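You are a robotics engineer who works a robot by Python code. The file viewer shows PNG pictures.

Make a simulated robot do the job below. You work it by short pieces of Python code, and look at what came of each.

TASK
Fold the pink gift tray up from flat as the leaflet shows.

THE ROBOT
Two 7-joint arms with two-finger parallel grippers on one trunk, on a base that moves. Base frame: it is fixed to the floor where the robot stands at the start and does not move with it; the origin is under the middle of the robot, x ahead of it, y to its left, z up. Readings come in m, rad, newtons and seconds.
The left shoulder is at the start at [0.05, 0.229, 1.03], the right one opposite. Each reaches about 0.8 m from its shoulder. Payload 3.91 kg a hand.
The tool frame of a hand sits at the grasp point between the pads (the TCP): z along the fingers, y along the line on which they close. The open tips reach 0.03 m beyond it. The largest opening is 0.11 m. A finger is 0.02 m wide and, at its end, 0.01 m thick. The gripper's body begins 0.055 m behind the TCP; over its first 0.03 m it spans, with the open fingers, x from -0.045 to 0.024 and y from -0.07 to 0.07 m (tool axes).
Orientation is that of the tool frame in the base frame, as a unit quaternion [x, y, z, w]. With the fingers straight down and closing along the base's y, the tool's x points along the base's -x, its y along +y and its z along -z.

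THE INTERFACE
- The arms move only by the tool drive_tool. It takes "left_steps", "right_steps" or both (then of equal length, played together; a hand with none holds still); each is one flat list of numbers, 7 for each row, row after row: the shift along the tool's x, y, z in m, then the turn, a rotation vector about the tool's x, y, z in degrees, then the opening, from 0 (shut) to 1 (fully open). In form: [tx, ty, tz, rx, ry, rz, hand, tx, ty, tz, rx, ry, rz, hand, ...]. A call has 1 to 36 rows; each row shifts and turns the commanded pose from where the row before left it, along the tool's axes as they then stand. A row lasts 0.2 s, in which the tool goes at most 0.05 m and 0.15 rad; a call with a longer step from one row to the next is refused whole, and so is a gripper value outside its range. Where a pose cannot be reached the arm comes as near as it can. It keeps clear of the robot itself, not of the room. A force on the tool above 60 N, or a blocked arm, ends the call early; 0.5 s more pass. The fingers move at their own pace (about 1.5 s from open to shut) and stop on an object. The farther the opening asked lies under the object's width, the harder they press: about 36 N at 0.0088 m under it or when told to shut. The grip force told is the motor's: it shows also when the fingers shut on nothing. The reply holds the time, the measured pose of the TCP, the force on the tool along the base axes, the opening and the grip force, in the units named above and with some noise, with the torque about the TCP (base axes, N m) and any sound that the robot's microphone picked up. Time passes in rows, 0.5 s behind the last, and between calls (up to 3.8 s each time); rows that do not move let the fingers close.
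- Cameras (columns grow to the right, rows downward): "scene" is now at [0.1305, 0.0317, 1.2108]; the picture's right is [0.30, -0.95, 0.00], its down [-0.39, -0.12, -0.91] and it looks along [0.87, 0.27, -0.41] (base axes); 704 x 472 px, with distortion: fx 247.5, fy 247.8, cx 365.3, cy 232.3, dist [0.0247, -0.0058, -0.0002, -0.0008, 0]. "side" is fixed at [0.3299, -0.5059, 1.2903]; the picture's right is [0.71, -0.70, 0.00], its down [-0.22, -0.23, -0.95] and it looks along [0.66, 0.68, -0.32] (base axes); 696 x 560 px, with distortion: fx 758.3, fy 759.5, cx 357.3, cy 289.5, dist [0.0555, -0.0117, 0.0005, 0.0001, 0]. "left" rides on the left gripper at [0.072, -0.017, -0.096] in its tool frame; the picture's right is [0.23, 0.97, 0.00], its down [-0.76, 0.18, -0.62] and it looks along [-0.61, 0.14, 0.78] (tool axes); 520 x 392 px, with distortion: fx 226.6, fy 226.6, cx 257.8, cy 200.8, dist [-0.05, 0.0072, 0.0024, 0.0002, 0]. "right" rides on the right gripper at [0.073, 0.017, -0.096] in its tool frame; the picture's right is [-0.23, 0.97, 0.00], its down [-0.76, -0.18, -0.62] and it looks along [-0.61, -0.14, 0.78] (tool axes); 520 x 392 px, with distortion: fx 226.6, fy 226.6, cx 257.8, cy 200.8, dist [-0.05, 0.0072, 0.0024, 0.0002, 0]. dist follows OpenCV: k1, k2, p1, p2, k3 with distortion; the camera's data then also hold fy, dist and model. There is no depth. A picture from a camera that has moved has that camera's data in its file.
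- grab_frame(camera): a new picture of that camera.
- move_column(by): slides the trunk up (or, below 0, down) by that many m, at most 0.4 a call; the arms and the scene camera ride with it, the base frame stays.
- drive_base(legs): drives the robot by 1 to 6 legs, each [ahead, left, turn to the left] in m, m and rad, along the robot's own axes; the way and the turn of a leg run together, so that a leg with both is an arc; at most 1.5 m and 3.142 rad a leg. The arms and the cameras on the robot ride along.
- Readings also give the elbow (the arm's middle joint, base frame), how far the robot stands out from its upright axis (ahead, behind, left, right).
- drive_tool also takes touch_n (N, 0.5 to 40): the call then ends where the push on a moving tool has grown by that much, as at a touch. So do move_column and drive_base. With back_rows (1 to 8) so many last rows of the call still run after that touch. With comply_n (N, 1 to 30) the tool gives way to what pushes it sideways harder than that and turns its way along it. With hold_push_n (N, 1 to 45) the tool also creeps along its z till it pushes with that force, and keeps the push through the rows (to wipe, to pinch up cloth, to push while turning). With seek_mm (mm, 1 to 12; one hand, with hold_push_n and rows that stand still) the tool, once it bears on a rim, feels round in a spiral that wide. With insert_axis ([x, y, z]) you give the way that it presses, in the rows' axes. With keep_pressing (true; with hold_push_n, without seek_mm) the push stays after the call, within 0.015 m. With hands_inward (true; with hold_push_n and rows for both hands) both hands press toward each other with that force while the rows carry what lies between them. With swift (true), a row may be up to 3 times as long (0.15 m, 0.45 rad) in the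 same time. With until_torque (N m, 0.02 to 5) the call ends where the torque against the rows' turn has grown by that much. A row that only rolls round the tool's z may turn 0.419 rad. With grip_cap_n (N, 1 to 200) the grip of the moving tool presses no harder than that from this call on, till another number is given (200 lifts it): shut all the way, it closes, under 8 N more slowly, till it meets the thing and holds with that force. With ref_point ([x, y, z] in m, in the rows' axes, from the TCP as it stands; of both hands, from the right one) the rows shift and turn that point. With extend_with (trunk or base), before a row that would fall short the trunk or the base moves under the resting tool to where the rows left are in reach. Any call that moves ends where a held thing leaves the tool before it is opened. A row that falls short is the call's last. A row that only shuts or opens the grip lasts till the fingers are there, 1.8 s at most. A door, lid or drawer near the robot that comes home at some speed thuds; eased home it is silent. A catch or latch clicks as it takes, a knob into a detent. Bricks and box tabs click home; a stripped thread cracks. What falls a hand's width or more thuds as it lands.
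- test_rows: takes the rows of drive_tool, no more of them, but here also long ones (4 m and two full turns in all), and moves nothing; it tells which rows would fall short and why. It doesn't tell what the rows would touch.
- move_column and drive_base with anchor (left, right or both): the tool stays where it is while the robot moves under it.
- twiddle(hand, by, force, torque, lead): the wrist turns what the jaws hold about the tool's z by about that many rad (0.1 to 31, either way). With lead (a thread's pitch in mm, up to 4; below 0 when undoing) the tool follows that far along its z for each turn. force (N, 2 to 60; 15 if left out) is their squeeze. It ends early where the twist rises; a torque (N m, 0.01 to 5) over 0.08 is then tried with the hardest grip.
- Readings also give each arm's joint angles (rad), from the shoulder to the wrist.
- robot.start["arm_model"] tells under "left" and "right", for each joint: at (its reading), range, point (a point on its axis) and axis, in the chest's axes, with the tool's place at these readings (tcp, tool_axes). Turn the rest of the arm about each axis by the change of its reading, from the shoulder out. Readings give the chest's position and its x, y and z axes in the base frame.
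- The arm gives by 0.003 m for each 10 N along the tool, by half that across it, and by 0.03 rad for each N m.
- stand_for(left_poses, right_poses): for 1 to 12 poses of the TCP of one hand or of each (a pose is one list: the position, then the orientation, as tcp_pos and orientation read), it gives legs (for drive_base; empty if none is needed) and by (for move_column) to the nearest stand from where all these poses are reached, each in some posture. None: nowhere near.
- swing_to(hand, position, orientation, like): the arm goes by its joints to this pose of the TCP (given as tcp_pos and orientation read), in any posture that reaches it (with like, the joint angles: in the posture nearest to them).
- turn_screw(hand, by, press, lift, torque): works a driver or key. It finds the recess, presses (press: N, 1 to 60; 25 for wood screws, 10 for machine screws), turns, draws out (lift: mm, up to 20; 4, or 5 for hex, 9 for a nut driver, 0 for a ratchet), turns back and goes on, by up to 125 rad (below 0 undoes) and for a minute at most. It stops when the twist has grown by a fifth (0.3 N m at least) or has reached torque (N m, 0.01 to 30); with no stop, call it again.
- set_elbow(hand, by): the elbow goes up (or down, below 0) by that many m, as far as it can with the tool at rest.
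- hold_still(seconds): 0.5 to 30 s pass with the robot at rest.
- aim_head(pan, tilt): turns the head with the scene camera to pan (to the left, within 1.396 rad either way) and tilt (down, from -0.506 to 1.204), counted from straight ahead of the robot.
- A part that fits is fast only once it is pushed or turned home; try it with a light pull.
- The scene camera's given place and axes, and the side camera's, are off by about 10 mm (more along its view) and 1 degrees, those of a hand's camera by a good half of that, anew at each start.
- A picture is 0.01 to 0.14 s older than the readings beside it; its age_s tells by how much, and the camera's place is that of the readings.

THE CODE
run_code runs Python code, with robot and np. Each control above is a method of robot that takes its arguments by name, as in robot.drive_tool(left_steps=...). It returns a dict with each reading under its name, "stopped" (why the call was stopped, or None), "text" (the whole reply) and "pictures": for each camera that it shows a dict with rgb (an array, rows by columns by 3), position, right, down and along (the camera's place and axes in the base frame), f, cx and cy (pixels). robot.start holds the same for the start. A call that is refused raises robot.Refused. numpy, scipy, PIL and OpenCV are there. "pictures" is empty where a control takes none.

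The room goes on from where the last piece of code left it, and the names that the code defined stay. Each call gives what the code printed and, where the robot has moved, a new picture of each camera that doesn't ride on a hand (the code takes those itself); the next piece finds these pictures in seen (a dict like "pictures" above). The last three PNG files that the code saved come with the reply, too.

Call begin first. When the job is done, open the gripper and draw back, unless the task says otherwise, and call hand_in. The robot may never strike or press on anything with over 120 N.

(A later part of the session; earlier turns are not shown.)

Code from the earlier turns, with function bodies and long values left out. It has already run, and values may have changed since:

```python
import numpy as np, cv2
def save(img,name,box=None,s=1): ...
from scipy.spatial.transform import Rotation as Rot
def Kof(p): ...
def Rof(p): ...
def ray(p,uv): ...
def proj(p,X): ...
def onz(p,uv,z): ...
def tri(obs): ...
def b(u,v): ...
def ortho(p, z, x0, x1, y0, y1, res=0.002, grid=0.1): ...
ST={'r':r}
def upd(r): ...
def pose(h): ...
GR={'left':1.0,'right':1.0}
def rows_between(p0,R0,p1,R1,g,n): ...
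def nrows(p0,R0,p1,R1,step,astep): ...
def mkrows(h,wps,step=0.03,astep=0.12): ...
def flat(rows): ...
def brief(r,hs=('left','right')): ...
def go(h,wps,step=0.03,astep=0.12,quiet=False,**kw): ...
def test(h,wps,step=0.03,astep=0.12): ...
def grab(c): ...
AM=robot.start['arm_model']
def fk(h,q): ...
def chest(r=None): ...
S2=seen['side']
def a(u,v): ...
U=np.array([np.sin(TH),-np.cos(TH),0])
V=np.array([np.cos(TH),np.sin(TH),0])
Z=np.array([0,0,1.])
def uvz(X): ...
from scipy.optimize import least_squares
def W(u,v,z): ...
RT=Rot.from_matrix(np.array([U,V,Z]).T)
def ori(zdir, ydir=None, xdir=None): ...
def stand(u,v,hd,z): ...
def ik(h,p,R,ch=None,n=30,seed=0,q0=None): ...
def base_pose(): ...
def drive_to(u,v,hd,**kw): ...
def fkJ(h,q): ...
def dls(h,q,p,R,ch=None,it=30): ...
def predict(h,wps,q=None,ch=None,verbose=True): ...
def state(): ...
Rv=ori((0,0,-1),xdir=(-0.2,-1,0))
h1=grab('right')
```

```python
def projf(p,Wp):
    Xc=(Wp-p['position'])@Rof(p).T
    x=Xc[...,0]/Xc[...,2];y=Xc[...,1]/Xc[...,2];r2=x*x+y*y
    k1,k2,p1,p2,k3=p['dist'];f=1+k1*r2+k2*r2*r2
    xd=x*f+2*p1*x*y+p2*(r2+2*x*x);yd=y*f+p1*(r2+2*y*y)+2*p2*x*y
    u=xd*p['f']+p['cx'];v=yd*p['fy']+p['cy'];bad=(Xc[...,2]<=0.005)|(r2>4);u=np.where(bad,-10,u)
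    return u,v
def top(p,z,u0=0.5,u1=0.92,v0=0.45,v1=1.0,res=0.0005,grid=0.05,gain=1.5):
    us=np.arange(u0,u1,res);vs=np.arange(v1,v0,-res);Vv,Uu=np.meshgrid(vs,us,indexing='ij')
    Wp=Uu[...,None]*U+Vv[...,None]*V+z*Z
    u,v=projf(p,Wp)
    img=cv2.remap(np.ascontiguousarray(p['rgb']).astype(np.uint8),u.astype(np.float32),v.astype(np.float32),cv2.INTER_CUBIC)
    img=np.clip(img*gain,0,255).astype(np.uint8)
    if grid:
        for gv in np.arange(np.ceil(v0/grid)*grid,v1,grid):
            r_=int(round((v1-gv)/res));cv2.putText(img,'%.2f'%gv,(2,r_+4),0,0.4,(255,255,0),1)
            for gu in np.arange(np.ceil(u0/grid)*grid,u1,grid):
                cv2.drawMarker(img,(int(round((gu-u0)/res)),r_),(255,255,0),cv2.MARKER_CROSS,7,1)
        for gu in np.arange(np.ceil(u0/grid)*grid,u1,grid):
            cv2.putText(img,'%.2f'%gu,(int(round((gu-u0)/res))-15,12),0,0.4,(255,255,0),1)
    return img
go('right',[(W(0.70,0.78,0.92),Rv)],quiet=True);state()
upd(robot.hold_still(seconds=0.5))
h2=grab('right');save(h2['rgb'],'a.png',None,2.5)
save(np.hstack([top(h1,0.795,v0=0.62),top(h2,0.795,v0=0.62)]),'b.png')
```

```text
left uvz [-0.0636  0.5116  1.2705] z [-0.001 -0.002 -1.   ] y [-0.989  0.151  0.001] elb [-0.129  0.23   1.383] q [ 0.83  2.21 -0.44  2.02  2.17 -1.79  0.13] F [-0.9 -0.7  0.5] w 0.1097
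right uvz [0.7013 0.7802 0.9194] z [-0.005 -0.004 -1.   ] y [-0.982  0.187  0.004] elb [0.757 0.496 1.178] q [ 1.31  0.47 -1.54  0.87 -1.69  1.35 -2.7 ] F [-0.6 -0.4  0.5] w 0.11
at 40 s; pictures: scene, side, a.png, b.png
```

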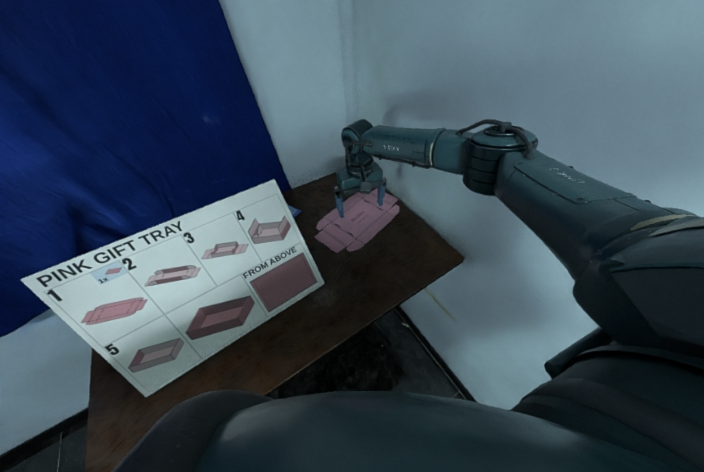

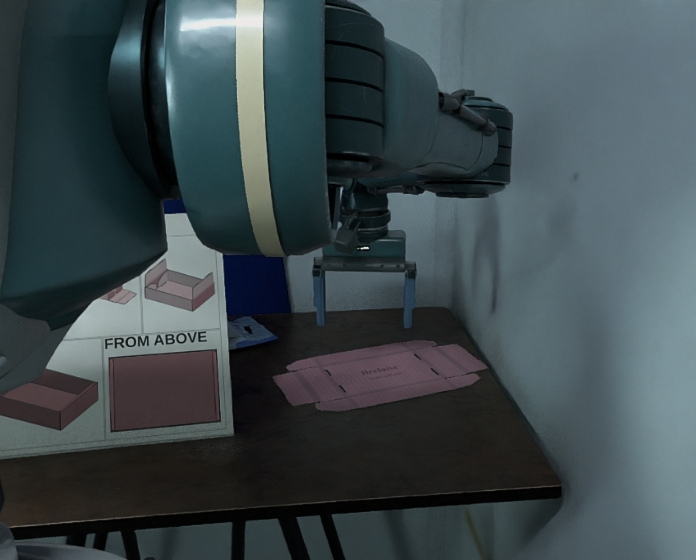

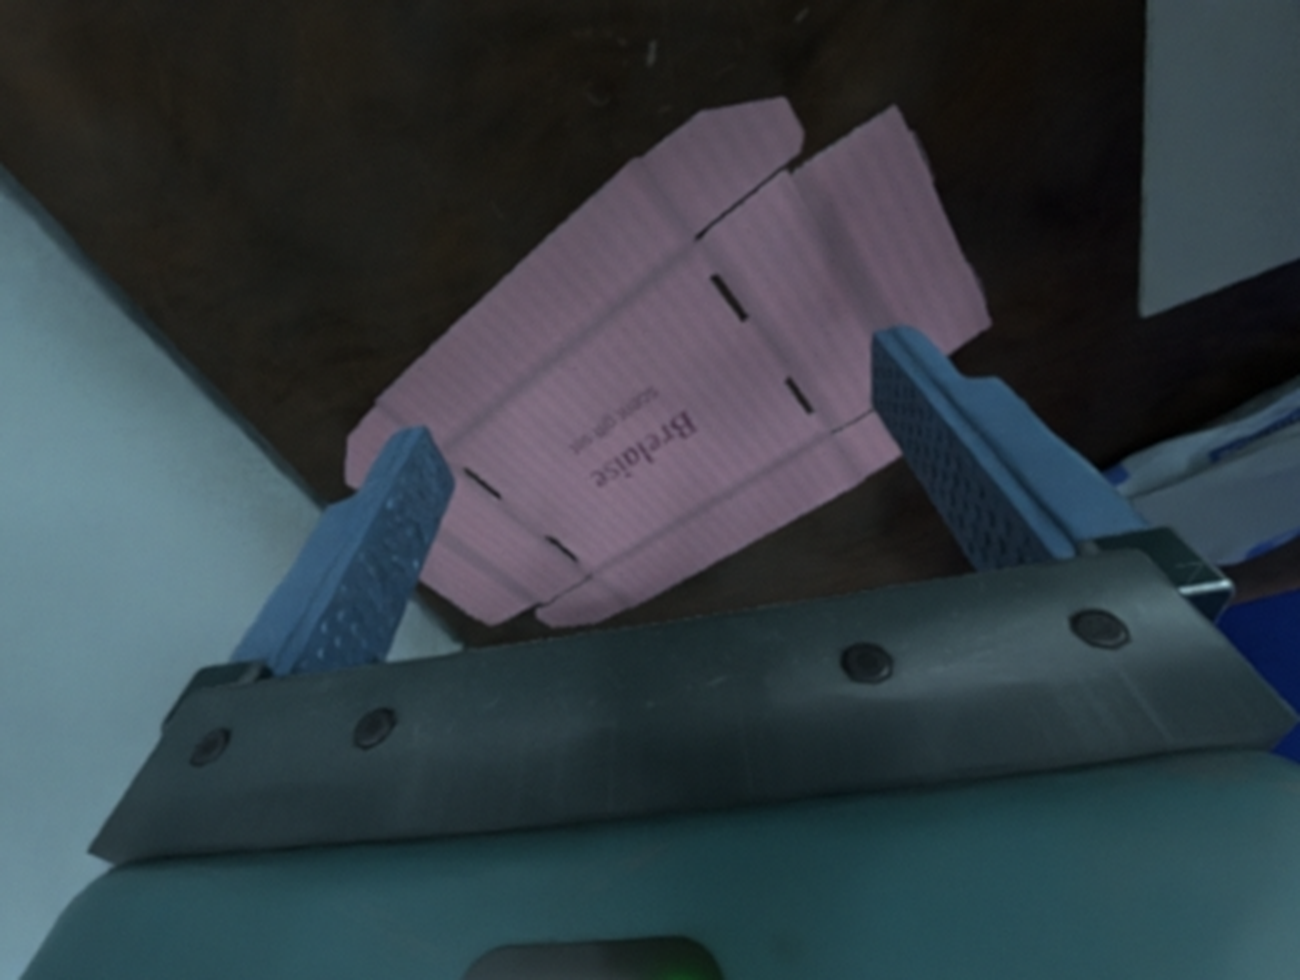

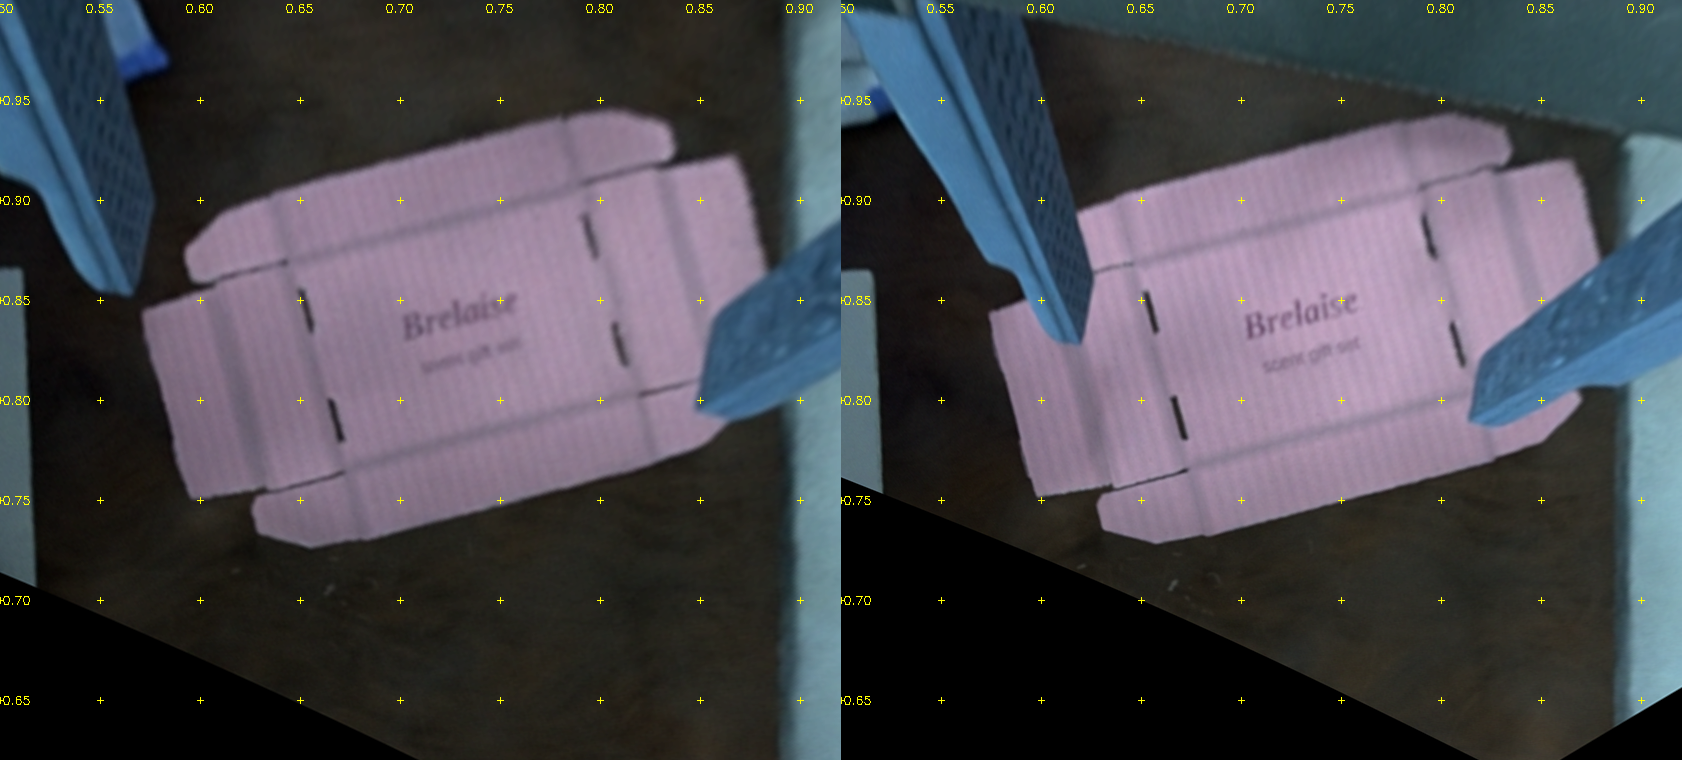

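```python
def still(h,n=3,g=None,**kw):
    if g is not None: GR[h]=g
    return upd(robot.drive_tool(**{h+'_steps':flat([[0,0,0,0,0,0,GR[h]]]*n)},**kw))
def tip(h):
    p,R=pose(h);return uvz(p+R.apply([0,0,0.03]))
def touch(h,d,dist,N=2.0,step=0.002,quiet=False):
    p,R=pose(h)
    r=go(h,[(p+W(*d)*dist,R)],step=step,quiet=True,touch_n=N)
    r2=still(h,3)
    if not quiet: print('touch',r['stopped'],'tip',tip(h),'F',uvz(np.array(r2[h+'_contact_force'])).round(2))
    return r
go('right',[(W(0.70,0.67,0.88),Rv,0.0)],quiet=True);still('right',4)
go('right',[(W(0.70,0.67,0.842),Rv,0.0)],quiet=True);state()
r=touch('right',(0,0,-1),0.03,N=2.0,step=0.001);brief(r,('right',))
```

```text
left uvz [-0.0635  0.5117  1.2705] z [-0.001 -0.002 -1.   ] y [-0.989  0.151  0.001] elb [-0.129  0.23   1.383] q [ 0.83  2.21 -0.44  2.02  2.17 -1.79  0.13] F [0.5 0.1 0.6] w 0.1097
right uvz [0.701  0.6685 0.8417] z [ 0.001  0.002 -1.   ] y [-0.98   0.198 -0.001] elb [0.823 0.424 1.151] q [ 1.14  0.76 -1.62  1.39 -1.83  1.18 -2.41] F [-0.5 -0.2  0.2] w 0.0
touch None tip [0.7002 0.6697 0.7825] F [ 0.12 -0.66  0.  ]
right p [0.9622 0.1133 0.8122] q [-0.355  0.935  0.     0.001] F [0.2, 0.8, -0.3] w 0.0 gf 28.2 elb [0.9057, -0.1519, 1.1356]
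t 49.4 stopped None ["right joints allow a turn about the tool's z of: [5.585, -0.524]"]
at 50 s; pictures: scene, side
```

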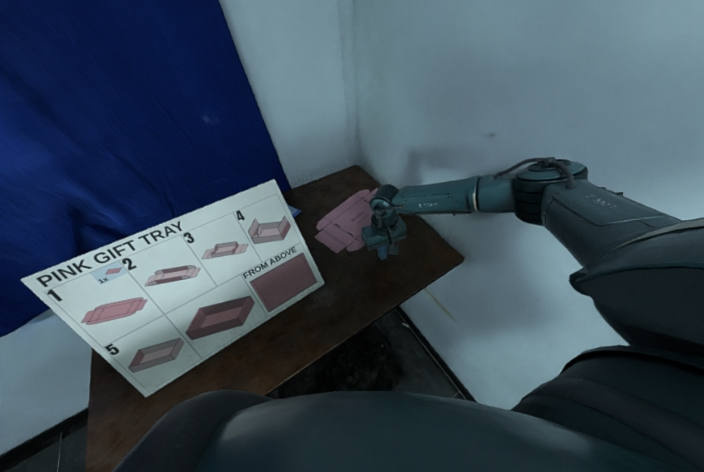

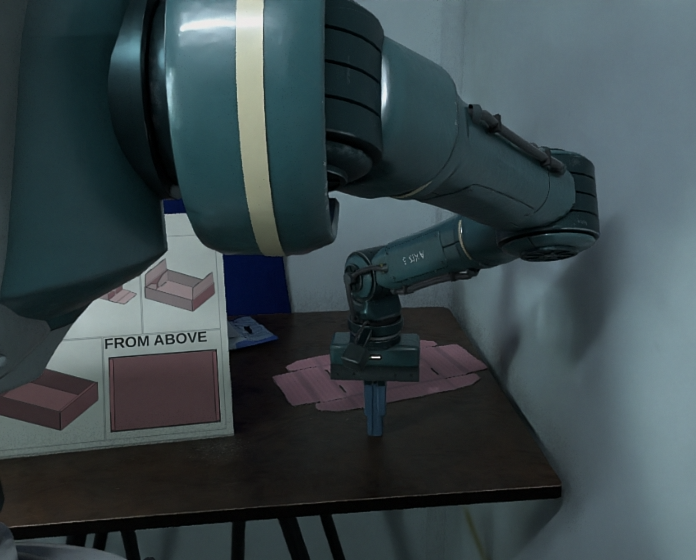

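```python
r=touch('right',(0,0,-1),0.02,N=2.0,step=0.001);brief(r,('right',));state()
```

```text
touch stopped in row 4 (right hand): the force on the tool changed by as much as was asked; the commanded pose now lies on the row's line, as far along as the tool got tip [0.7004 0.6688 0.7811] F [-1.56  0.08  0.6 ]
right p [0.9618 0.1126 0.8111] q [-0.356  0.934  0.     0.001] F [0.4, -0.2, 1.0] w 0.0 gf 28.1 elb [0.9071, -0.1485, 1.1331]
t 51.4 stopped stopped in row 4 (right hand): the force on the tool changed by as much as was asked; the commanded pose now lies on the row's line, as far along as the tool got ["right joints allow a turn about the tool's z of: [5.585, -0.524]", "stopped in row 4 (right hand): the force on the tool changed by as much as was asked; the commanded pose now lies on the row's line, as far along as the tool got"]
left uvz [-0.0637  0.5117  1.2704] z [-0.001 -0.002 -1.   ] y [-0.989  0.151  0.001] elb [-0.129  0.23   1.383] q [ 0.83  2.21 -0.44  2.02  2.17 -1.79  0.13] F [-0.2  0.1 -0.1] w 0.1097
right uvz [0.7004 0.6688 0.8111] z [ 0.001  0.002 -1.   ] y [-0.981  0.195 -0.001] elb [0.814 0.427 1.133] q [ 1.09  0.71 -1.63  1.3  -1.84  1.12 -2.44] F [-1.6  0.1  0.6] w 0.0
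at 52 s; pictures: scene, side
```

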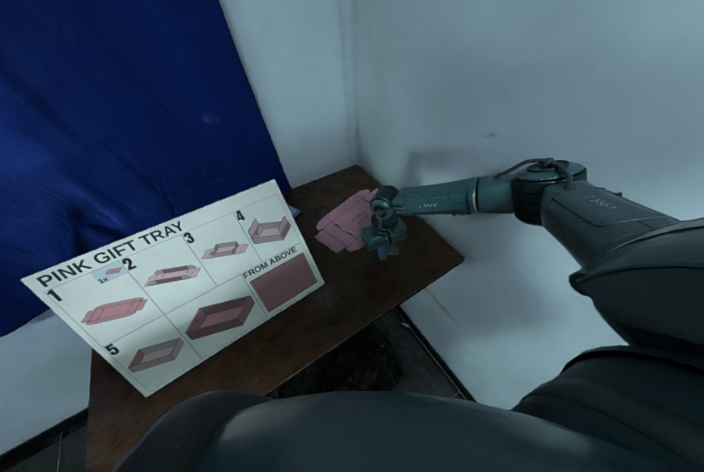

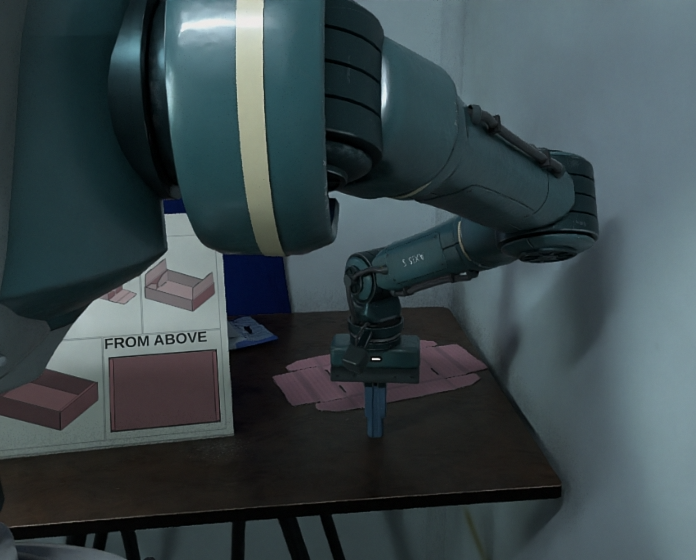

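```python
def rel(h,d,n=1,hold=3,g=None,**kw):
    p,R=pose(h)
    if g is not None: GR[h]=g
    dl=R.inv().apply(W(*d))/n
    rows=[list(dl)+[0,0,0,GR[h]]]*n+[[0,0,0,0,0,0,GR[h]]]*hold
    r=upd(robot.drive_tool(**{h+'_steps':flat(rows)},**kw))
    print(h,'tip',tip(h),'F',uvz(np.array(r[h+'_contact_force'])).round(2),'T',uvz(np.array(r[h+'_ft_torque'])).round(3),r['stopped'] or '')
    return r
for k in range(3): rel('right',(0,0,-0.0007))
sT=grab('side');cT=grab('scene');pT=pose('right')
for k in range(4): rel('right',(0,0,0.001))
rel('right',(0,0.0,0.03),n=2);
```

```text
right tip [0.7005 0.6689 0.7811] F [-0.3 -0.1  0.2] T [-0.008 -0.006  0.01 ] 
right tip [0.7005 0.6689 0.7811] F [1.44 0.08 2.8 ] T [-0.058 -0.006 -0.01 ] 
right tip [0.7005 0.6689 0.7811] F [ 0.16 -0.88  4.7 ] T [-0.034  0.012  0.   ] 
right tip [0.7005 0.6689 0.7811] F [ 0.06 -0.58  2.4 ] T [-0.068  0.024  0.01 ] 
right tip [0.7005 0.6689 0.7811] F [ 0.44 -0.42  2.8 ] T [-0.002  0.036  0.04 ] 
right tip [0.7005 0.6687 0.7811] F [-0.3 -0.1  0.6] T [0.04 0.03 0.  ] 
right tip [0.7019 0.669  0.7823] F [-0.08 -0.56 -0.1 ] T [0.002 0.014 0.01 ] 
right tip [0.7004 0.6697 0.8127] F [-0.06  0.58  0.  ] T [-0.006  0.008  0.   ]
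at 59 s; pictures: scene, side
```

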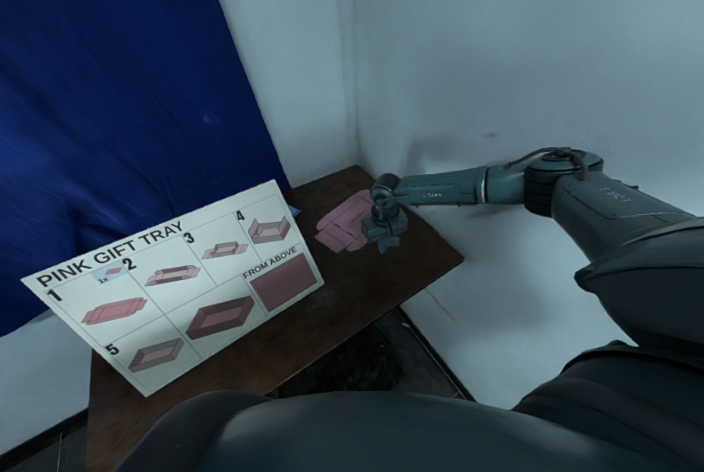

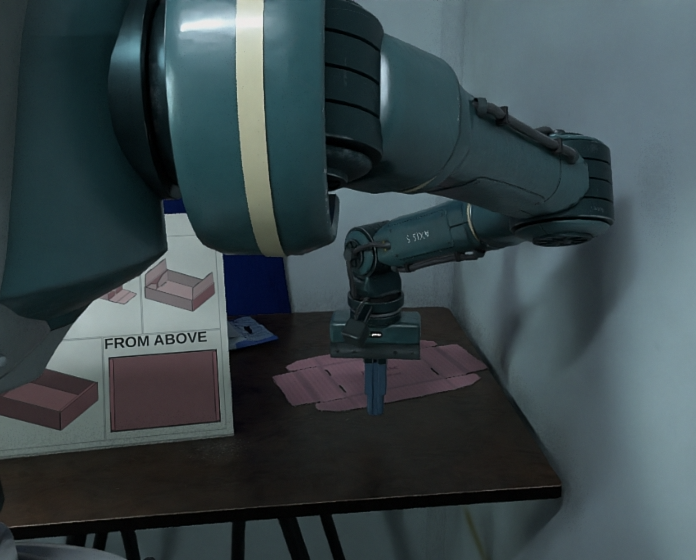

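```python
ZT=0.7811
state();print(ST['r']['stands out'],ST['r']['chest position'])
CMD={h:pose(h) for h in ('left','right')}
def sync(h=None):
    for k in ([h] if h else ['left','right']): CMD[k]=pose(k)
def mkrows(h,wps,step=0.03,astep=0.12):
    p0,R0=CMD[h];g=GR[h];rows=[]
    for w in wps:
        p1=p0 if w[0] is None else np.array(w[0],float)
        R1=R0 if len(w)<2 or w[1] is None else w[1]
        if len(w)>2 and w[2] is not None: g=w[2]
        n=w[3] if len(w)>3 else nrows(p0,R0,p1,R1,step,astep)
        rows+=rows_between(p0,R0,p1,R1,g,n);p0,R0=p1,R1
    return rows,g
def apply_rows(h,rows):
    p,R=CMD[h]
    for w in rows:
        p=p+R.apply(w[:3]);R=R*Rot.from_rotvec(np.radians(w[3:6]))
    CMD[h]=(p,R);GR[h]=rows[-1][6]
def extras(r):
    return [l for l in r['text'].split('\n') if not any(l.startswith(k) for k in ('t:','left_','right_','trunk travel','robot x','stands out','chest','head pan','left joints allow','right joints allow'))]
def play(R_,**kw):
    n=len(next(iter(R_.values())))
    for i in range(0,n,36):
        r=upd(robot.drive_tool(**{h+'_steps':flat(rows[i:i+36]) for h,rows in R_.items()},**kw))
        ex=extras(r)
        if ex: print('  !',ex)
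        bad=bool(r['stopped']) or any('out of reach' in l for l in ex)
        for h,rows in R_.items():
            apply_rows(h,rows[i:i+36])
            if bad or any(k in kw for k in ('hold_push_n','comply_n')): sync(h)
        if bad: break
    return r
def show(h):
    r=ST['r'];p,R=pose(h)
    print(h,'tip',tip(h),'F',uvz(np.array(r[h+'_contact_force'])).round(1),'T',uvz(np.array(r[h+'_ft_torque'])).round(2),'w',r[h+'_grip_width'],'elb',uvz(np.array(r[h+'_elbow'])).round(3),'cmd-err',uvz(CMD[h][0]-p).round(4))
def go(h,wps,step=0.03,astep=0.12,quiet=False,hold=0,**kw):
    rows,g=mkrows(h,wps,step,astep);rows+=[[0,0,0,0,0,0,g]]*hold
    r=play({h:rows},**kw)
    if not quiet: show(h)
    return r
def still(h,n=3,g=None,**kw):
    return play({h:[[0,0,0,0,0,0,GR[h] if g is None else g]]*n},**kw)
def rel(h,d,n=None,hold=3,g=None,step=0.01,**kw):
    p,R=CMD[h];w=(p+W(*d),R,g) if n is None else (p+W(*d),R,g,n)
    return go(h,[w],step=step,hold=hold,**kw)
def touch(h,d,dist,N=2.5,step=0.001):
    p,R=CMD[h];r=go(h,[(p+W(*d)*dist,R)],step=step,quiet=True,touch_n=N);still(h,3);show(h);return r
def shot(h):
    upd(robot.hold_still(seconds=0.5));p=grab(h);p['tool']=pose(h);return p
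h1['tool']=None
views=[]
for (u,v,z,R) in [(0.68,0.75,0.87,Rv),(0.62,0.77,0.90,ori((0,0,-1),xdir=(-0.9,-1,0))),(0.66,0.74,0.93,ori((0,-0.4,-1),xdir=(-0.3,-1,0)))]:
    predict('right',[(W(u,v,z),R)])
```

```text
left uvz [-0.0636  0.5118  1.2705] z [-0.001 -0.002 -1.   ] y [-0.989  0.151  0.001] elb [-0.129  0.23   1.383] q [ 0.83  2.21 -0.44  2.02  2.17 -1.79  0.13] F [ 0.2 -0.1  0. ] w 0.1097
right uvz [0.7003 0.6696 0.8427] z [ 0.001  0.002 -1.   ] y [-0.98   0.198 -0.001] elb [0.823 0.421 1.154] q [ 1.14  0.76 -1.61  1.39 -1.83  1.18 -2.41] F [-0.1  0.6  0. ] w 0.0
[0.54, 0.295, 0.548, 0.491] [0.422, -0.0376, 1.2511]
right q [ 1.22  0.51 -1.57  1.01 -1.75  1.26 -2.57] elbow [0.766 0.478 1.154] wrist [0.68 0.75 1.06] max u 0.808 err 0.0000
right q [ 1.26  0.39 -1.53  0.99 -1.77  1.35 -1.94] elbow [0.734 0.501 1.161] wrist [0.62 0.77 1.09] max u 0.810 err 0.0000
right q [ 1.33  0.27 -1.58  0.61 -1.57  1.71 -2.63] elbow [0.7   0.521 1.178] wrist [0.66  0.811 1.106] max u 0.804 err 0.0001
at 59 s; pictures: none, as the robot has not moved
```

```python
views=[]
for (u,v,z,R) in [(0.68,0.75,0.87,Rv),(0.63,0.76,0.90,ori((0,0,-1),xdir=(-0.9,-1,0))),(0.67,0.74,0.93,ori((0,-0.35,-1),xdir=(-0.3,-1,0)))]:
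    go('right',[(W(u,v,z),R,1.0)],hold=4);views.append(shot('right'))
for i,p in enumerate(views): save(top(p,ZT+0.002,v0=0.62),'abc'[i]+'.png')
```

```text
right tip [0.6804 0.7494 0.8401] F [-0.8 -0.5  0.4] T [ 0.01  0.01 -0.01] w 0.1096 elb [0.767 0.479 1.151] cmd-err [-0.0004  0.0005 -0.0001]
right tip [0.6286 0.7611 0.8706] F [ 0.   0.  -0.4] T [ 0.02  0.02 -0.02] w 0.1097 elb [0.742 0.494 1.164] cmd-err [ 0.0014 -0.0012 -0.0006]
right tip [0.6715 0.7293 0.9008] F [-0.4  0.9  0. ] T [ 0.01 -0.01  0.  ] w 0.1097 elb [0.716 0.515 1.177] cmd-err [-0.0014  0.0006  0.0009]
at 66 s; pictures: scene, side, a.png, b.png, c.png
```

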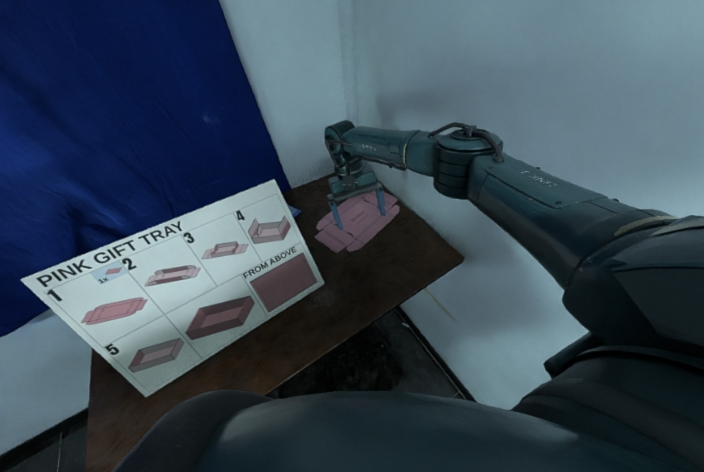

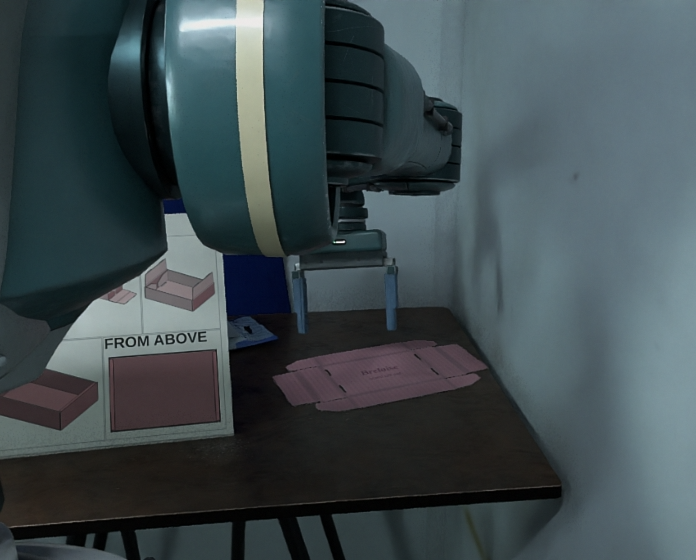

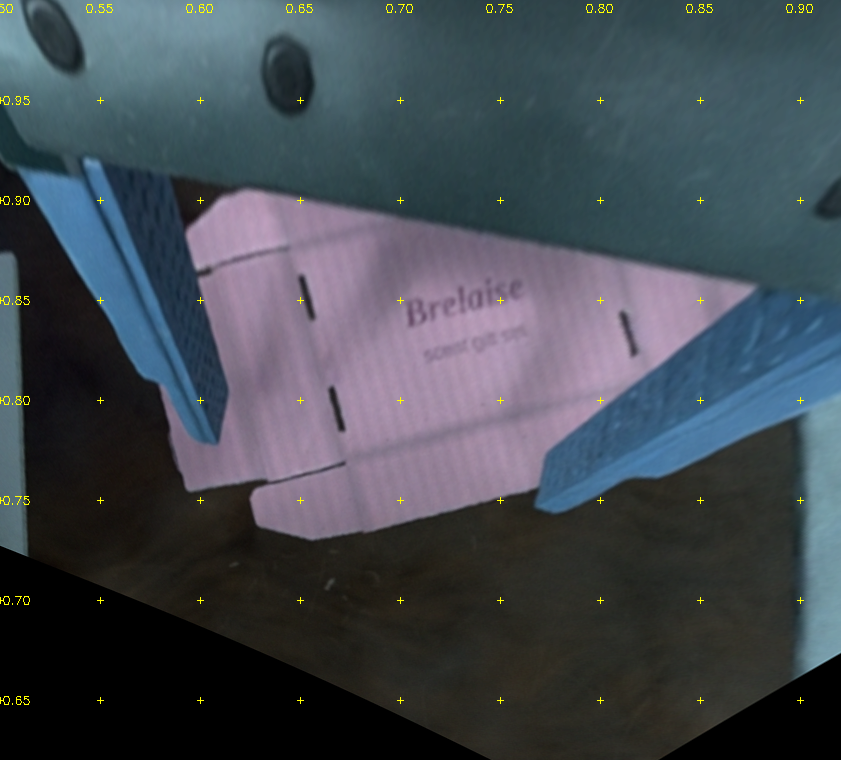

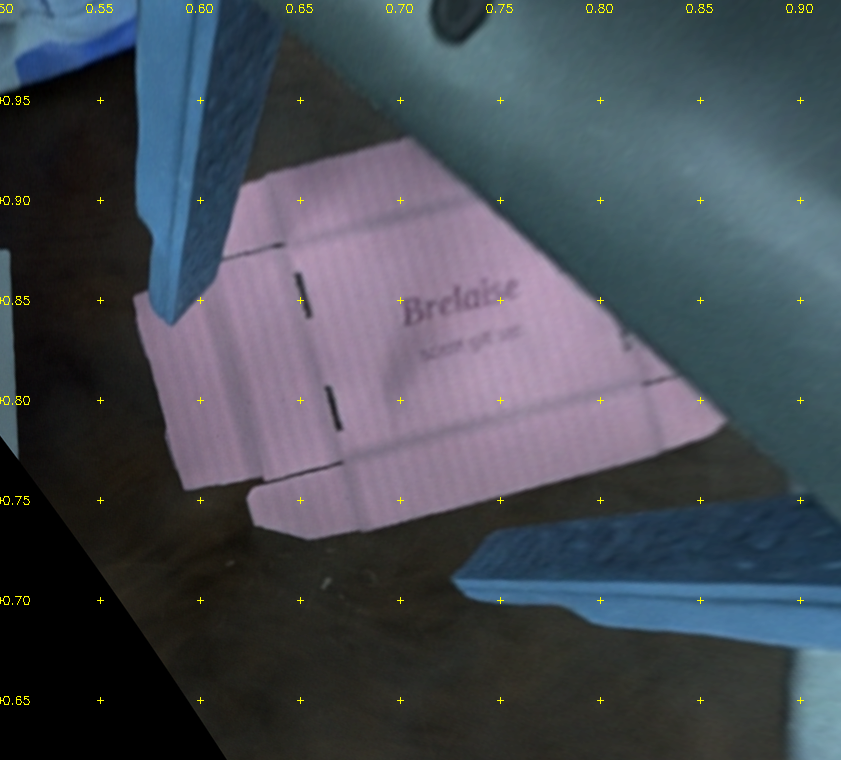

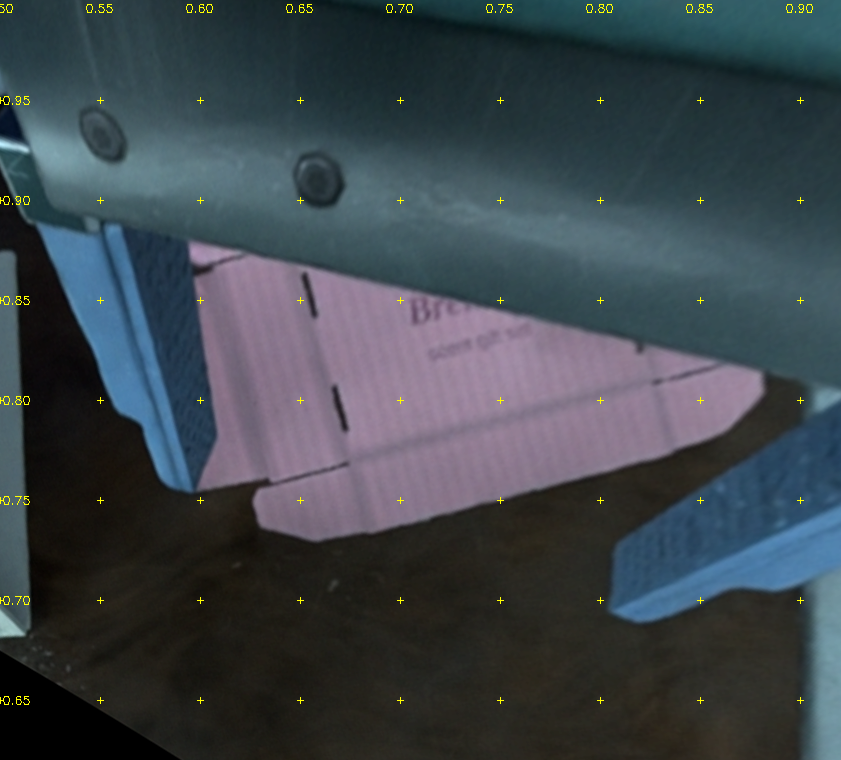

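```python
def corr(p,d):
    # d: 6-vector in camera axes
    R0=Rof(p);Rn=Rot.from_rotvec(d[3:]).as_matrix().T@R0
    q=dict(p);q['position']=np.array(p['position'])+R0.T@np.array(d[:3]);q['right'],q['down'],q['along']=Rn
    return q
# blank model (local x long, y short)
def outline(m):
    a,b,h,el,ec1,ec2,ec3,ei,bi,h2_=m
    segs=[]
    for sx in(1,-1):
        for sy in (1,-1):
            segs+=[((0,sy*(b+h)),(sx*(a-0.005),sy*(b+h))),
                   ((sx*(a+ec1),sy*(b+h-0.0008)),(sx*(a+el),sy*(b+ec2))),
                   ((sx*(a+el),sy*(b+ec2-0.001)),(sx*(a+el),sy*(b+ec3))),
                   ((sx*(a+0.055),sy*bi),(sx*(a+ei-0.002),sy*bi)),
                   ((sx*(a+ei),sy*(bi-0.001)),(sx*(a+ei),sy*(bi-0.007))),((sx*(a+ei),0),(sx*(a+ei),sy*0.012))]
    return segs
def L2W(bp,xy,z=0.0):
    xy=np.array(xy,float);c,s=np.cos(bp[2]),np.sin(bp[2])
    u=bp[0]+c*xy[...,0]-s*xy[...,1];v=bp[1]+s*xy[...,0]+c*xy[...,1]
    return u[...,None]*U+v[...,None]*V+(ZT+z+0*u)[...,None]*Z
def local(p,bp,z=0.0015,xr=0.18,yr=0.11,res=0.00025,gain=1.5,grid=0.01):
    xs=np.arange(-xr,xr,res);ys=np.arange(yr,-yr,-res);Y,X=np.meshgrid(ys,xs,indexing='ij')
    u,v=projf(p,L2W(bp,np.stack([X,Y],-1),z))
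    img=cv2.remap(np.ascontiguousarray(p['rgb']).astype(np.uint8),u.astype(np.float32),v.astype(np.float32),cv2.INTER_CUBIC)
    img=np.clip(img*gain,0,255).astype(np.uint8)
    if grid:
        for gx in np.arange(-xr,xr,grid):
            for gy in np.arange(-yr,yr,grid):
                big=abs(round(gx/grid))%5==0 and abs(round(gy/grid))%5==0
                cv2.drawMarker(img,(int(round((gx+xr)/res)),int(round((yr-gy)/res))),(255,255,0) if big else (0,255,255),cv2.MARKER_CROSS,9 if big else 2,1)
    return img
def slots(p,bp,z=0.0015,sx_=0.0755,sy_=0.029):
    out={}
    for i,(sx,sy) in enumerate([(-1,-1),(-1,1),(1,-1),(1,1)]):
        res=0.0003;xs=np.arange(-0.011,0.011,res)+sx*sx_;ys=np.arange(-0.021,0.021,res)+sy*sy_
        Y,X=np.meshgrid(ys,xs,indexing='ij');u,v=projf(p,L2W(bp,np.stack([X,Y],-1),z))
        im=cv2.remap(np.ascontiguousarray(p['rgb']).astype(np.uint8),u.astype(np.float32),v.astype(np.float32),cv2.INTER_LINEAR).astype(float)
        r_=im[...,0];bg=np.median(r_);w=np.clip(bg*0.8-r_,0,None)
        n,lab,st,_=cv2.connectedComponentsWithStats((w>0).astype(np.uint8))
        if n<2 or (im[...,0]-im[...,1]).mean()<10: continue
        k=1+np.argmax(st[1:,4]);x0,y0,ww,hh,ar=st[k]
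        if x0==0 or y0==0 or x0+ww==len(xs) or y0+hh==len(ys) or not 0.016<hh*res<0.032: continue
        w=w*(lab==k);c=np.array([(w*X).sum(),(w*Y).sum()])/w.sum()
        out[i]=(proj(p,L2W(bp,c,z)),c)
    return out
bp0=np.array([0.737,0.844,np.radians(14.3)])
HV=[h1,h2]+views
for p in HV: print({k:v[1].round(4) for k,v in slots(p,bp0).items()})
save(local(h1,bp0),'a.png')
```

```text
{0: array([-0.0783, -0.0319]), 1: array([-0.079 ,  0.0272]), 2: array([ 0.0743, -0.0304]), 3: array([0.0735, 0.0294])}
{0: array([-0.0781, -0.0301]), 1: array([-0.0787,  0.0275]), 3: array([0.0734, 0.0298])}
{0: array([-0.0786, -0.0296]), 1: array([-0.0794,  0.0283]), 2: array([ 0.0728, -0.0283])}
{0: array([-0.0799, -0.0291]), 1: array([-0.0805,  0.0297])}
{0: array([-0.0772, -0.0299])}
at 66 s; pictures: a.png
```

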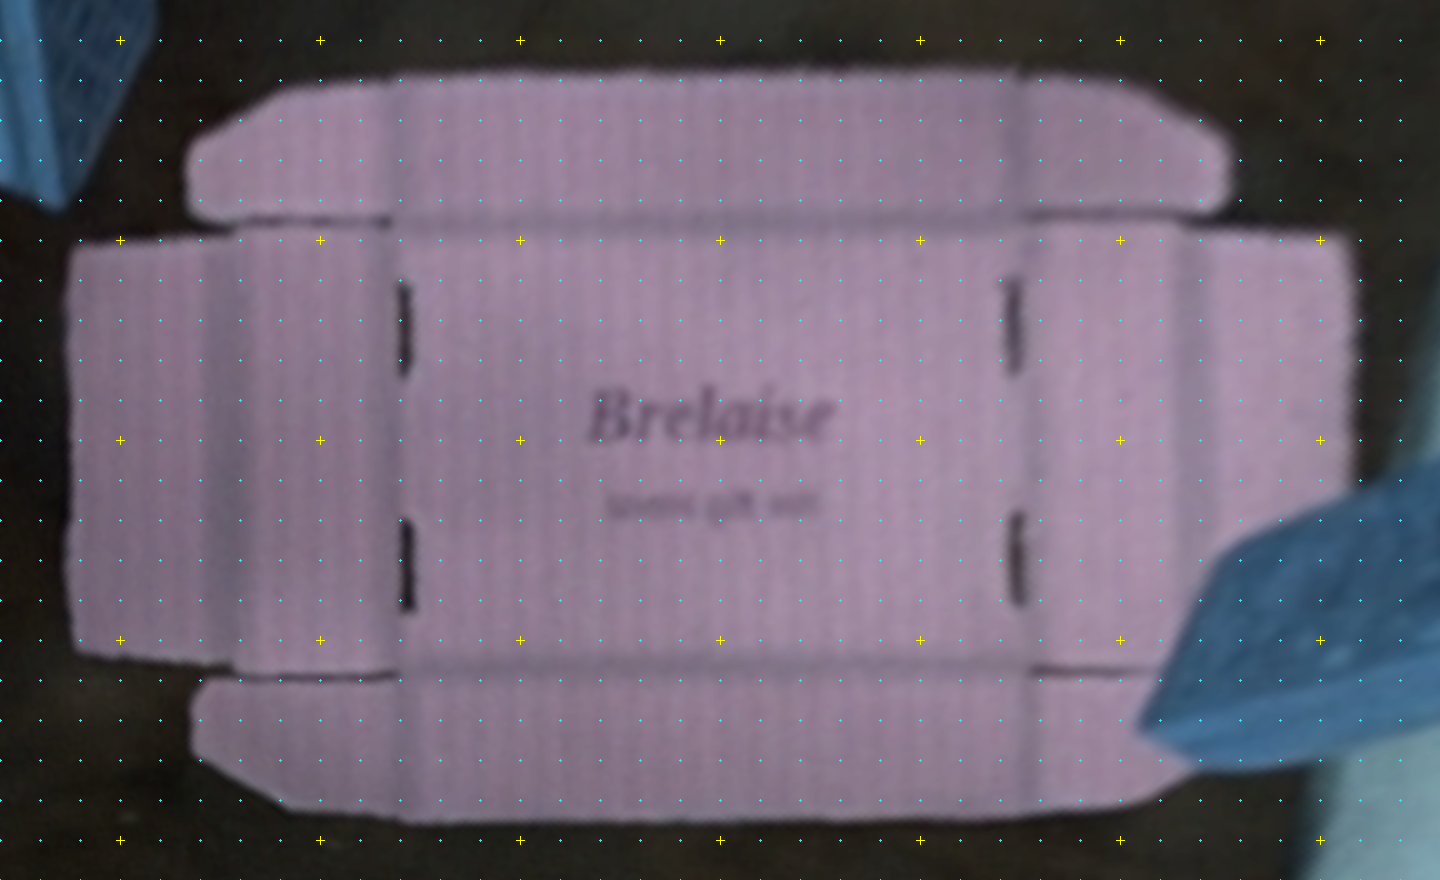

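```python
def edge_obs(p,bp,sh,z=0.0015,rng_=0.008):
    Yw,Xe,Xi,Yi=sh[:4];out=[]
    items=[]
    for sx in(1,-1):
        for sy in(1,-1):
            items+=[((sx*x,sy*Yw),(0,sy),0) for x in (0.01,0.03,0.05,0.068)]
            items+=[((sx*Xe,sy*y),(sx,0),1) for y in (0.066,0.07)]
            items+=[((sx*Xi,sy*y),(sx,0),2) for y in (0.003,0.009)]
            items+=[((sx*x,sy*Yi),(0,sy),3) for x in (0.143,0.149)]
    img=np.ascontiguousarray(p['rgb']).astype(np.float32)
    for c,n,k in items:
        t=np.arange(-rng_,rng_,0.0002);xy=np.array(c)+t[:,None]*np.array(n)
        tang=np.array([n[1],n[0]])
        acc=0
        for o in(-0.002,0,0.002):
            u,v=projf(p,L2W(bp,xy+o*tang,z))
            acc=acc+cv2.remap(img,u[None].astype(np.float32),v[None].astype(np.float32),cv2.INTER_LINEAR)[0]/3
        if u.min()<2 or v.min()<2 or u.max()>img.shape[1]-3 or v.max()>img.shape[0]-3: continue
        i_,o_=acc[:8].mean(0),acc[-8:].mean(0)
        if not(i_[0]-i_[1]>10 and i_[0]>70 and o_.max()<52 and o_[2]<=o_[0]+4): continue
        if (acc[:,2]-acc[:,0]).max()>15: continue
        mid=(i_[0]+o_[0])/2;j=np.argmax(acc[:,0]<mid)
        tt=t[j-1]+0.0002*(acc[j-1,0]-mid)/(acc[j-1,0]-acc[j,0])
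        out.append((proj(p,L2W(bp,np.array(c)+tt*np.array(n),z)),np.array(n),k))
    return out
def W2L(bp,X):
    q=uvz(X);c,s=np.cos(bp[2]),np.sin(bp[2]);du=q[...,0]-bp[0];dv=q[...,1]-bp[1]
    return np.stack([c*du+s*dv,-s*du+c*dv,q[...,2]-ZT],-1)
sh0=np.array([0.0935,0.130,0.160,0.0515,0.0765,0.0295]);bp1=np.array([0.7355,0.8425,np.radians(14.6)])
OBS=[(p,edge_obs(p,bp1,sh0),slots(p,bp1)) for p in HV]
print([(len(o[1]),len(o[2])) for o in OBS])
SG=[(-1,-1),(-1,1),(1,-1),(1,1)]
def resid(p,eo,so,bp,sh,z=0.0015):
    r_=[]
    if eo:
        L=W2L(bp,onz(p,np.array([e[0] for e in eo]),ZT+z))
        r_+=[L[i,:2]@e[1]-sh[e[2]] for i,e in enumerate(eo)]
    for k,(uv,_) in so.items():
        L=W2L(bp,onz(p,np.array([uv]),ZT+z))[0];r_+=[2*(L[0]-SG[k][0]*sh[4]),2*(L[1]-SG[k][1]*sh[5])]
    return r_
def f(x):
    r_=[]
    for p,eo,so in OBS: r_+=resid(corr(p,x[:6]),eo,so,x[6:9],x[9:15])
    return np.r_[np.array(r_)/0.0005,x[:3]/0.005,x[3:6]/0.01]
o=least_squares(f,np.r_[np.zeros(6),bp1,sh0],loss='soft_l1',x_scale=0.001)
print(o.x[:6],o.x[6:8],np.degrees(o.x[8]),o.x[9:],np.std(o.fun[:-6])*0.5,'mm')
print(np.sqrt(np.diag(np.linalg.inv(o.jac.T@o.jac))))
DC={'right':o.x[:6]};BP=o.x[6:9].copy();SH=o.x[9:].copy()
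for nm,p in(('right',h1),):
    pc=corr(p,DC['right']);save(local(pc,BP),'a.png')
p=views[0];pc=corr(p,DC['right']);pt,Rt=p['tool'];im=cv2.resize(np.ascontiguousarray(p['rgb']),None,fx=3,fy=3,interpolation=cv2.INTER_CUBIC)
for cam,col in((p,(255,0,0)),(pc,(0,255,0))):
    for sx in(1,-1):
        for sy in(1,-1):
            for zz in (0.03,):
                uv=proj(cam,pt+Rt.apply([sx*0.01,sy*0.055,zz]));cv2.circle(im,tuple(int(x) for x in (uv+0.5)*3),3,col,-1)
save(im,'b.png')
```

```text
[(35, 4), (30, 4), (8, 3), (19, 2), (12, 1)]
[-0.0021  0.0008  0.0005 -0.0083  0.0094  0.0017] [0.7358 0.8471] 15.024409342913104 [0.0941 0.1309 0.1605 0.0521 0.0765 0.0296] 0.5253138263665489 mm
[0.0006 0.0005 0.0007 0.0012 0.0021 0.0035 0.0003 0.0005 0.0039 0.0002 0.0003 0.0003 0.0002 0.0002 0.0001]
at 66 s; pictures: a.png, b.png
```

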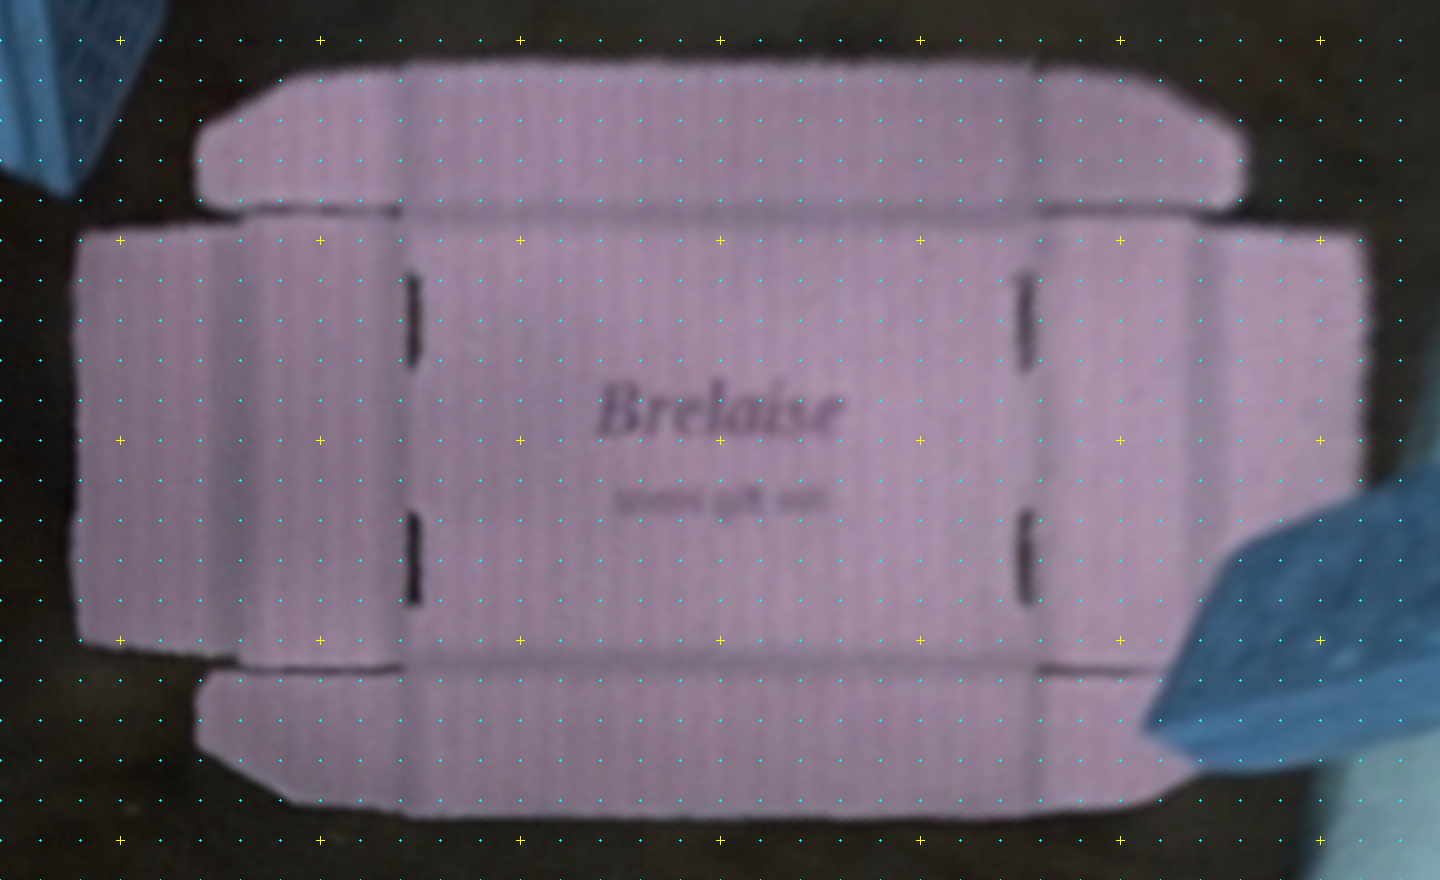

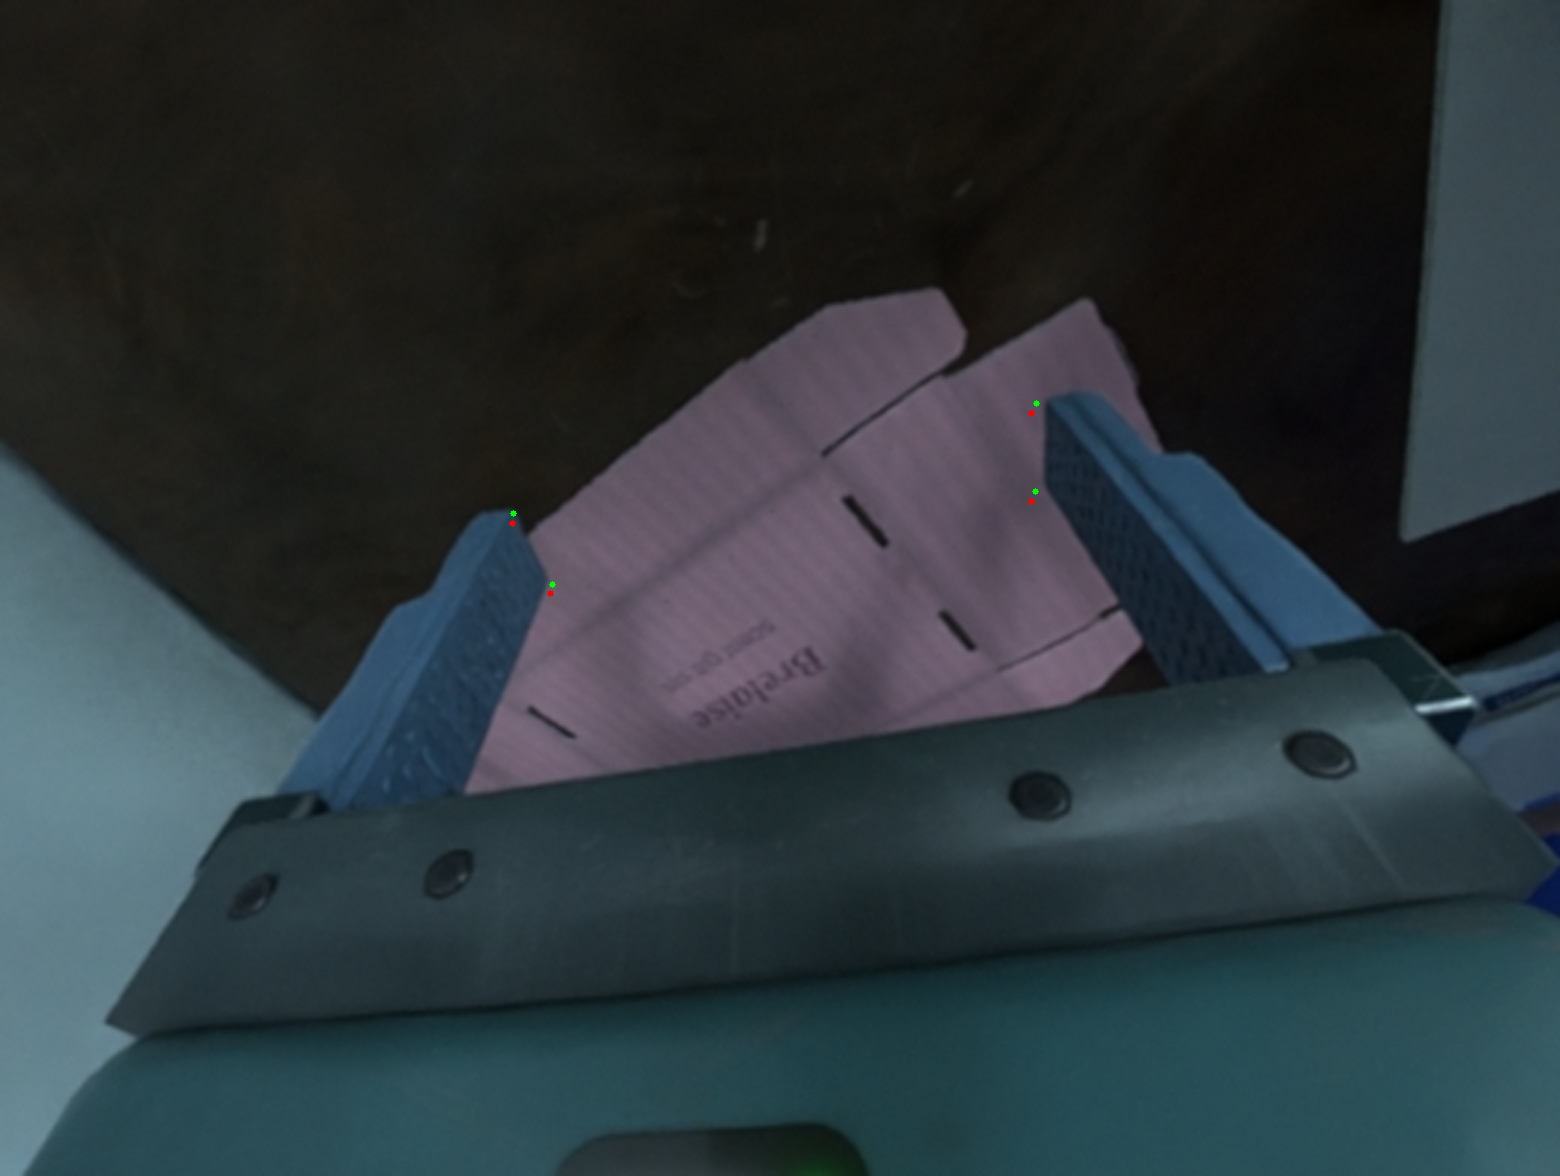

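```python
s3=grab('side');c3=grab('scene');p3=pose('right')
save(np.hstack([top(corr(h1,DC['right']),ZT,u0=0.45,u1=0.95,res=0.001),top(S2,ZT,u0=0.45,u1=0.95,res=0.001),top(c3,ZT,u0=0.45,u1=0.95,res=0.001)]),'a.png')
def mark(p,pts,box,s,name,col=(0,255,0),gain=1.4):
    im=np.clip(np.ascontiguousarray(p['rgb']).astype(float)*gain,0,255).astype(np.uint8)[box[1]:box[3],box[0]:box[2]]
    im=cv2.resize(im,None,fx=s,fy=s,interpolation=cv2.INTER_CUBIC)
    for X in pts:
        uv=(proj(p,X)+0.5-np.array(box[:2]))*s;cv2.circle(im,(int(uv[0]),int(uv[1])),2,col,-1)
    if name: save(im,name)
    return im
def fcorn(pt,Rt,w): return [pt+Rt.apply([sx*0.01,sy*(w/2+o),0.03]) for sx in(1,-1) for sy in(1,-1) for o in(0,0.01)]
keyp=np.array([(sx*x,sy*y) for sx in(1,-1) for sy in(1,-1) for x,y in[(0.0765,0.0296),(0.1605,0.051),(0.131,0.076),(0.08,0.094)]])
mark(sT,list(L2W(BP,keyp,0.0015))+fcorn(*pT,0),(260,300,500,460),6,'b.png')
mark(s3,list(L2W(BP,keyp,0.0015))+fcorn(*p3,0.11),(260,270,500,430),6,'c.png');
```

```text
at 66 s; pictures: a.png, b.png, c.png
```

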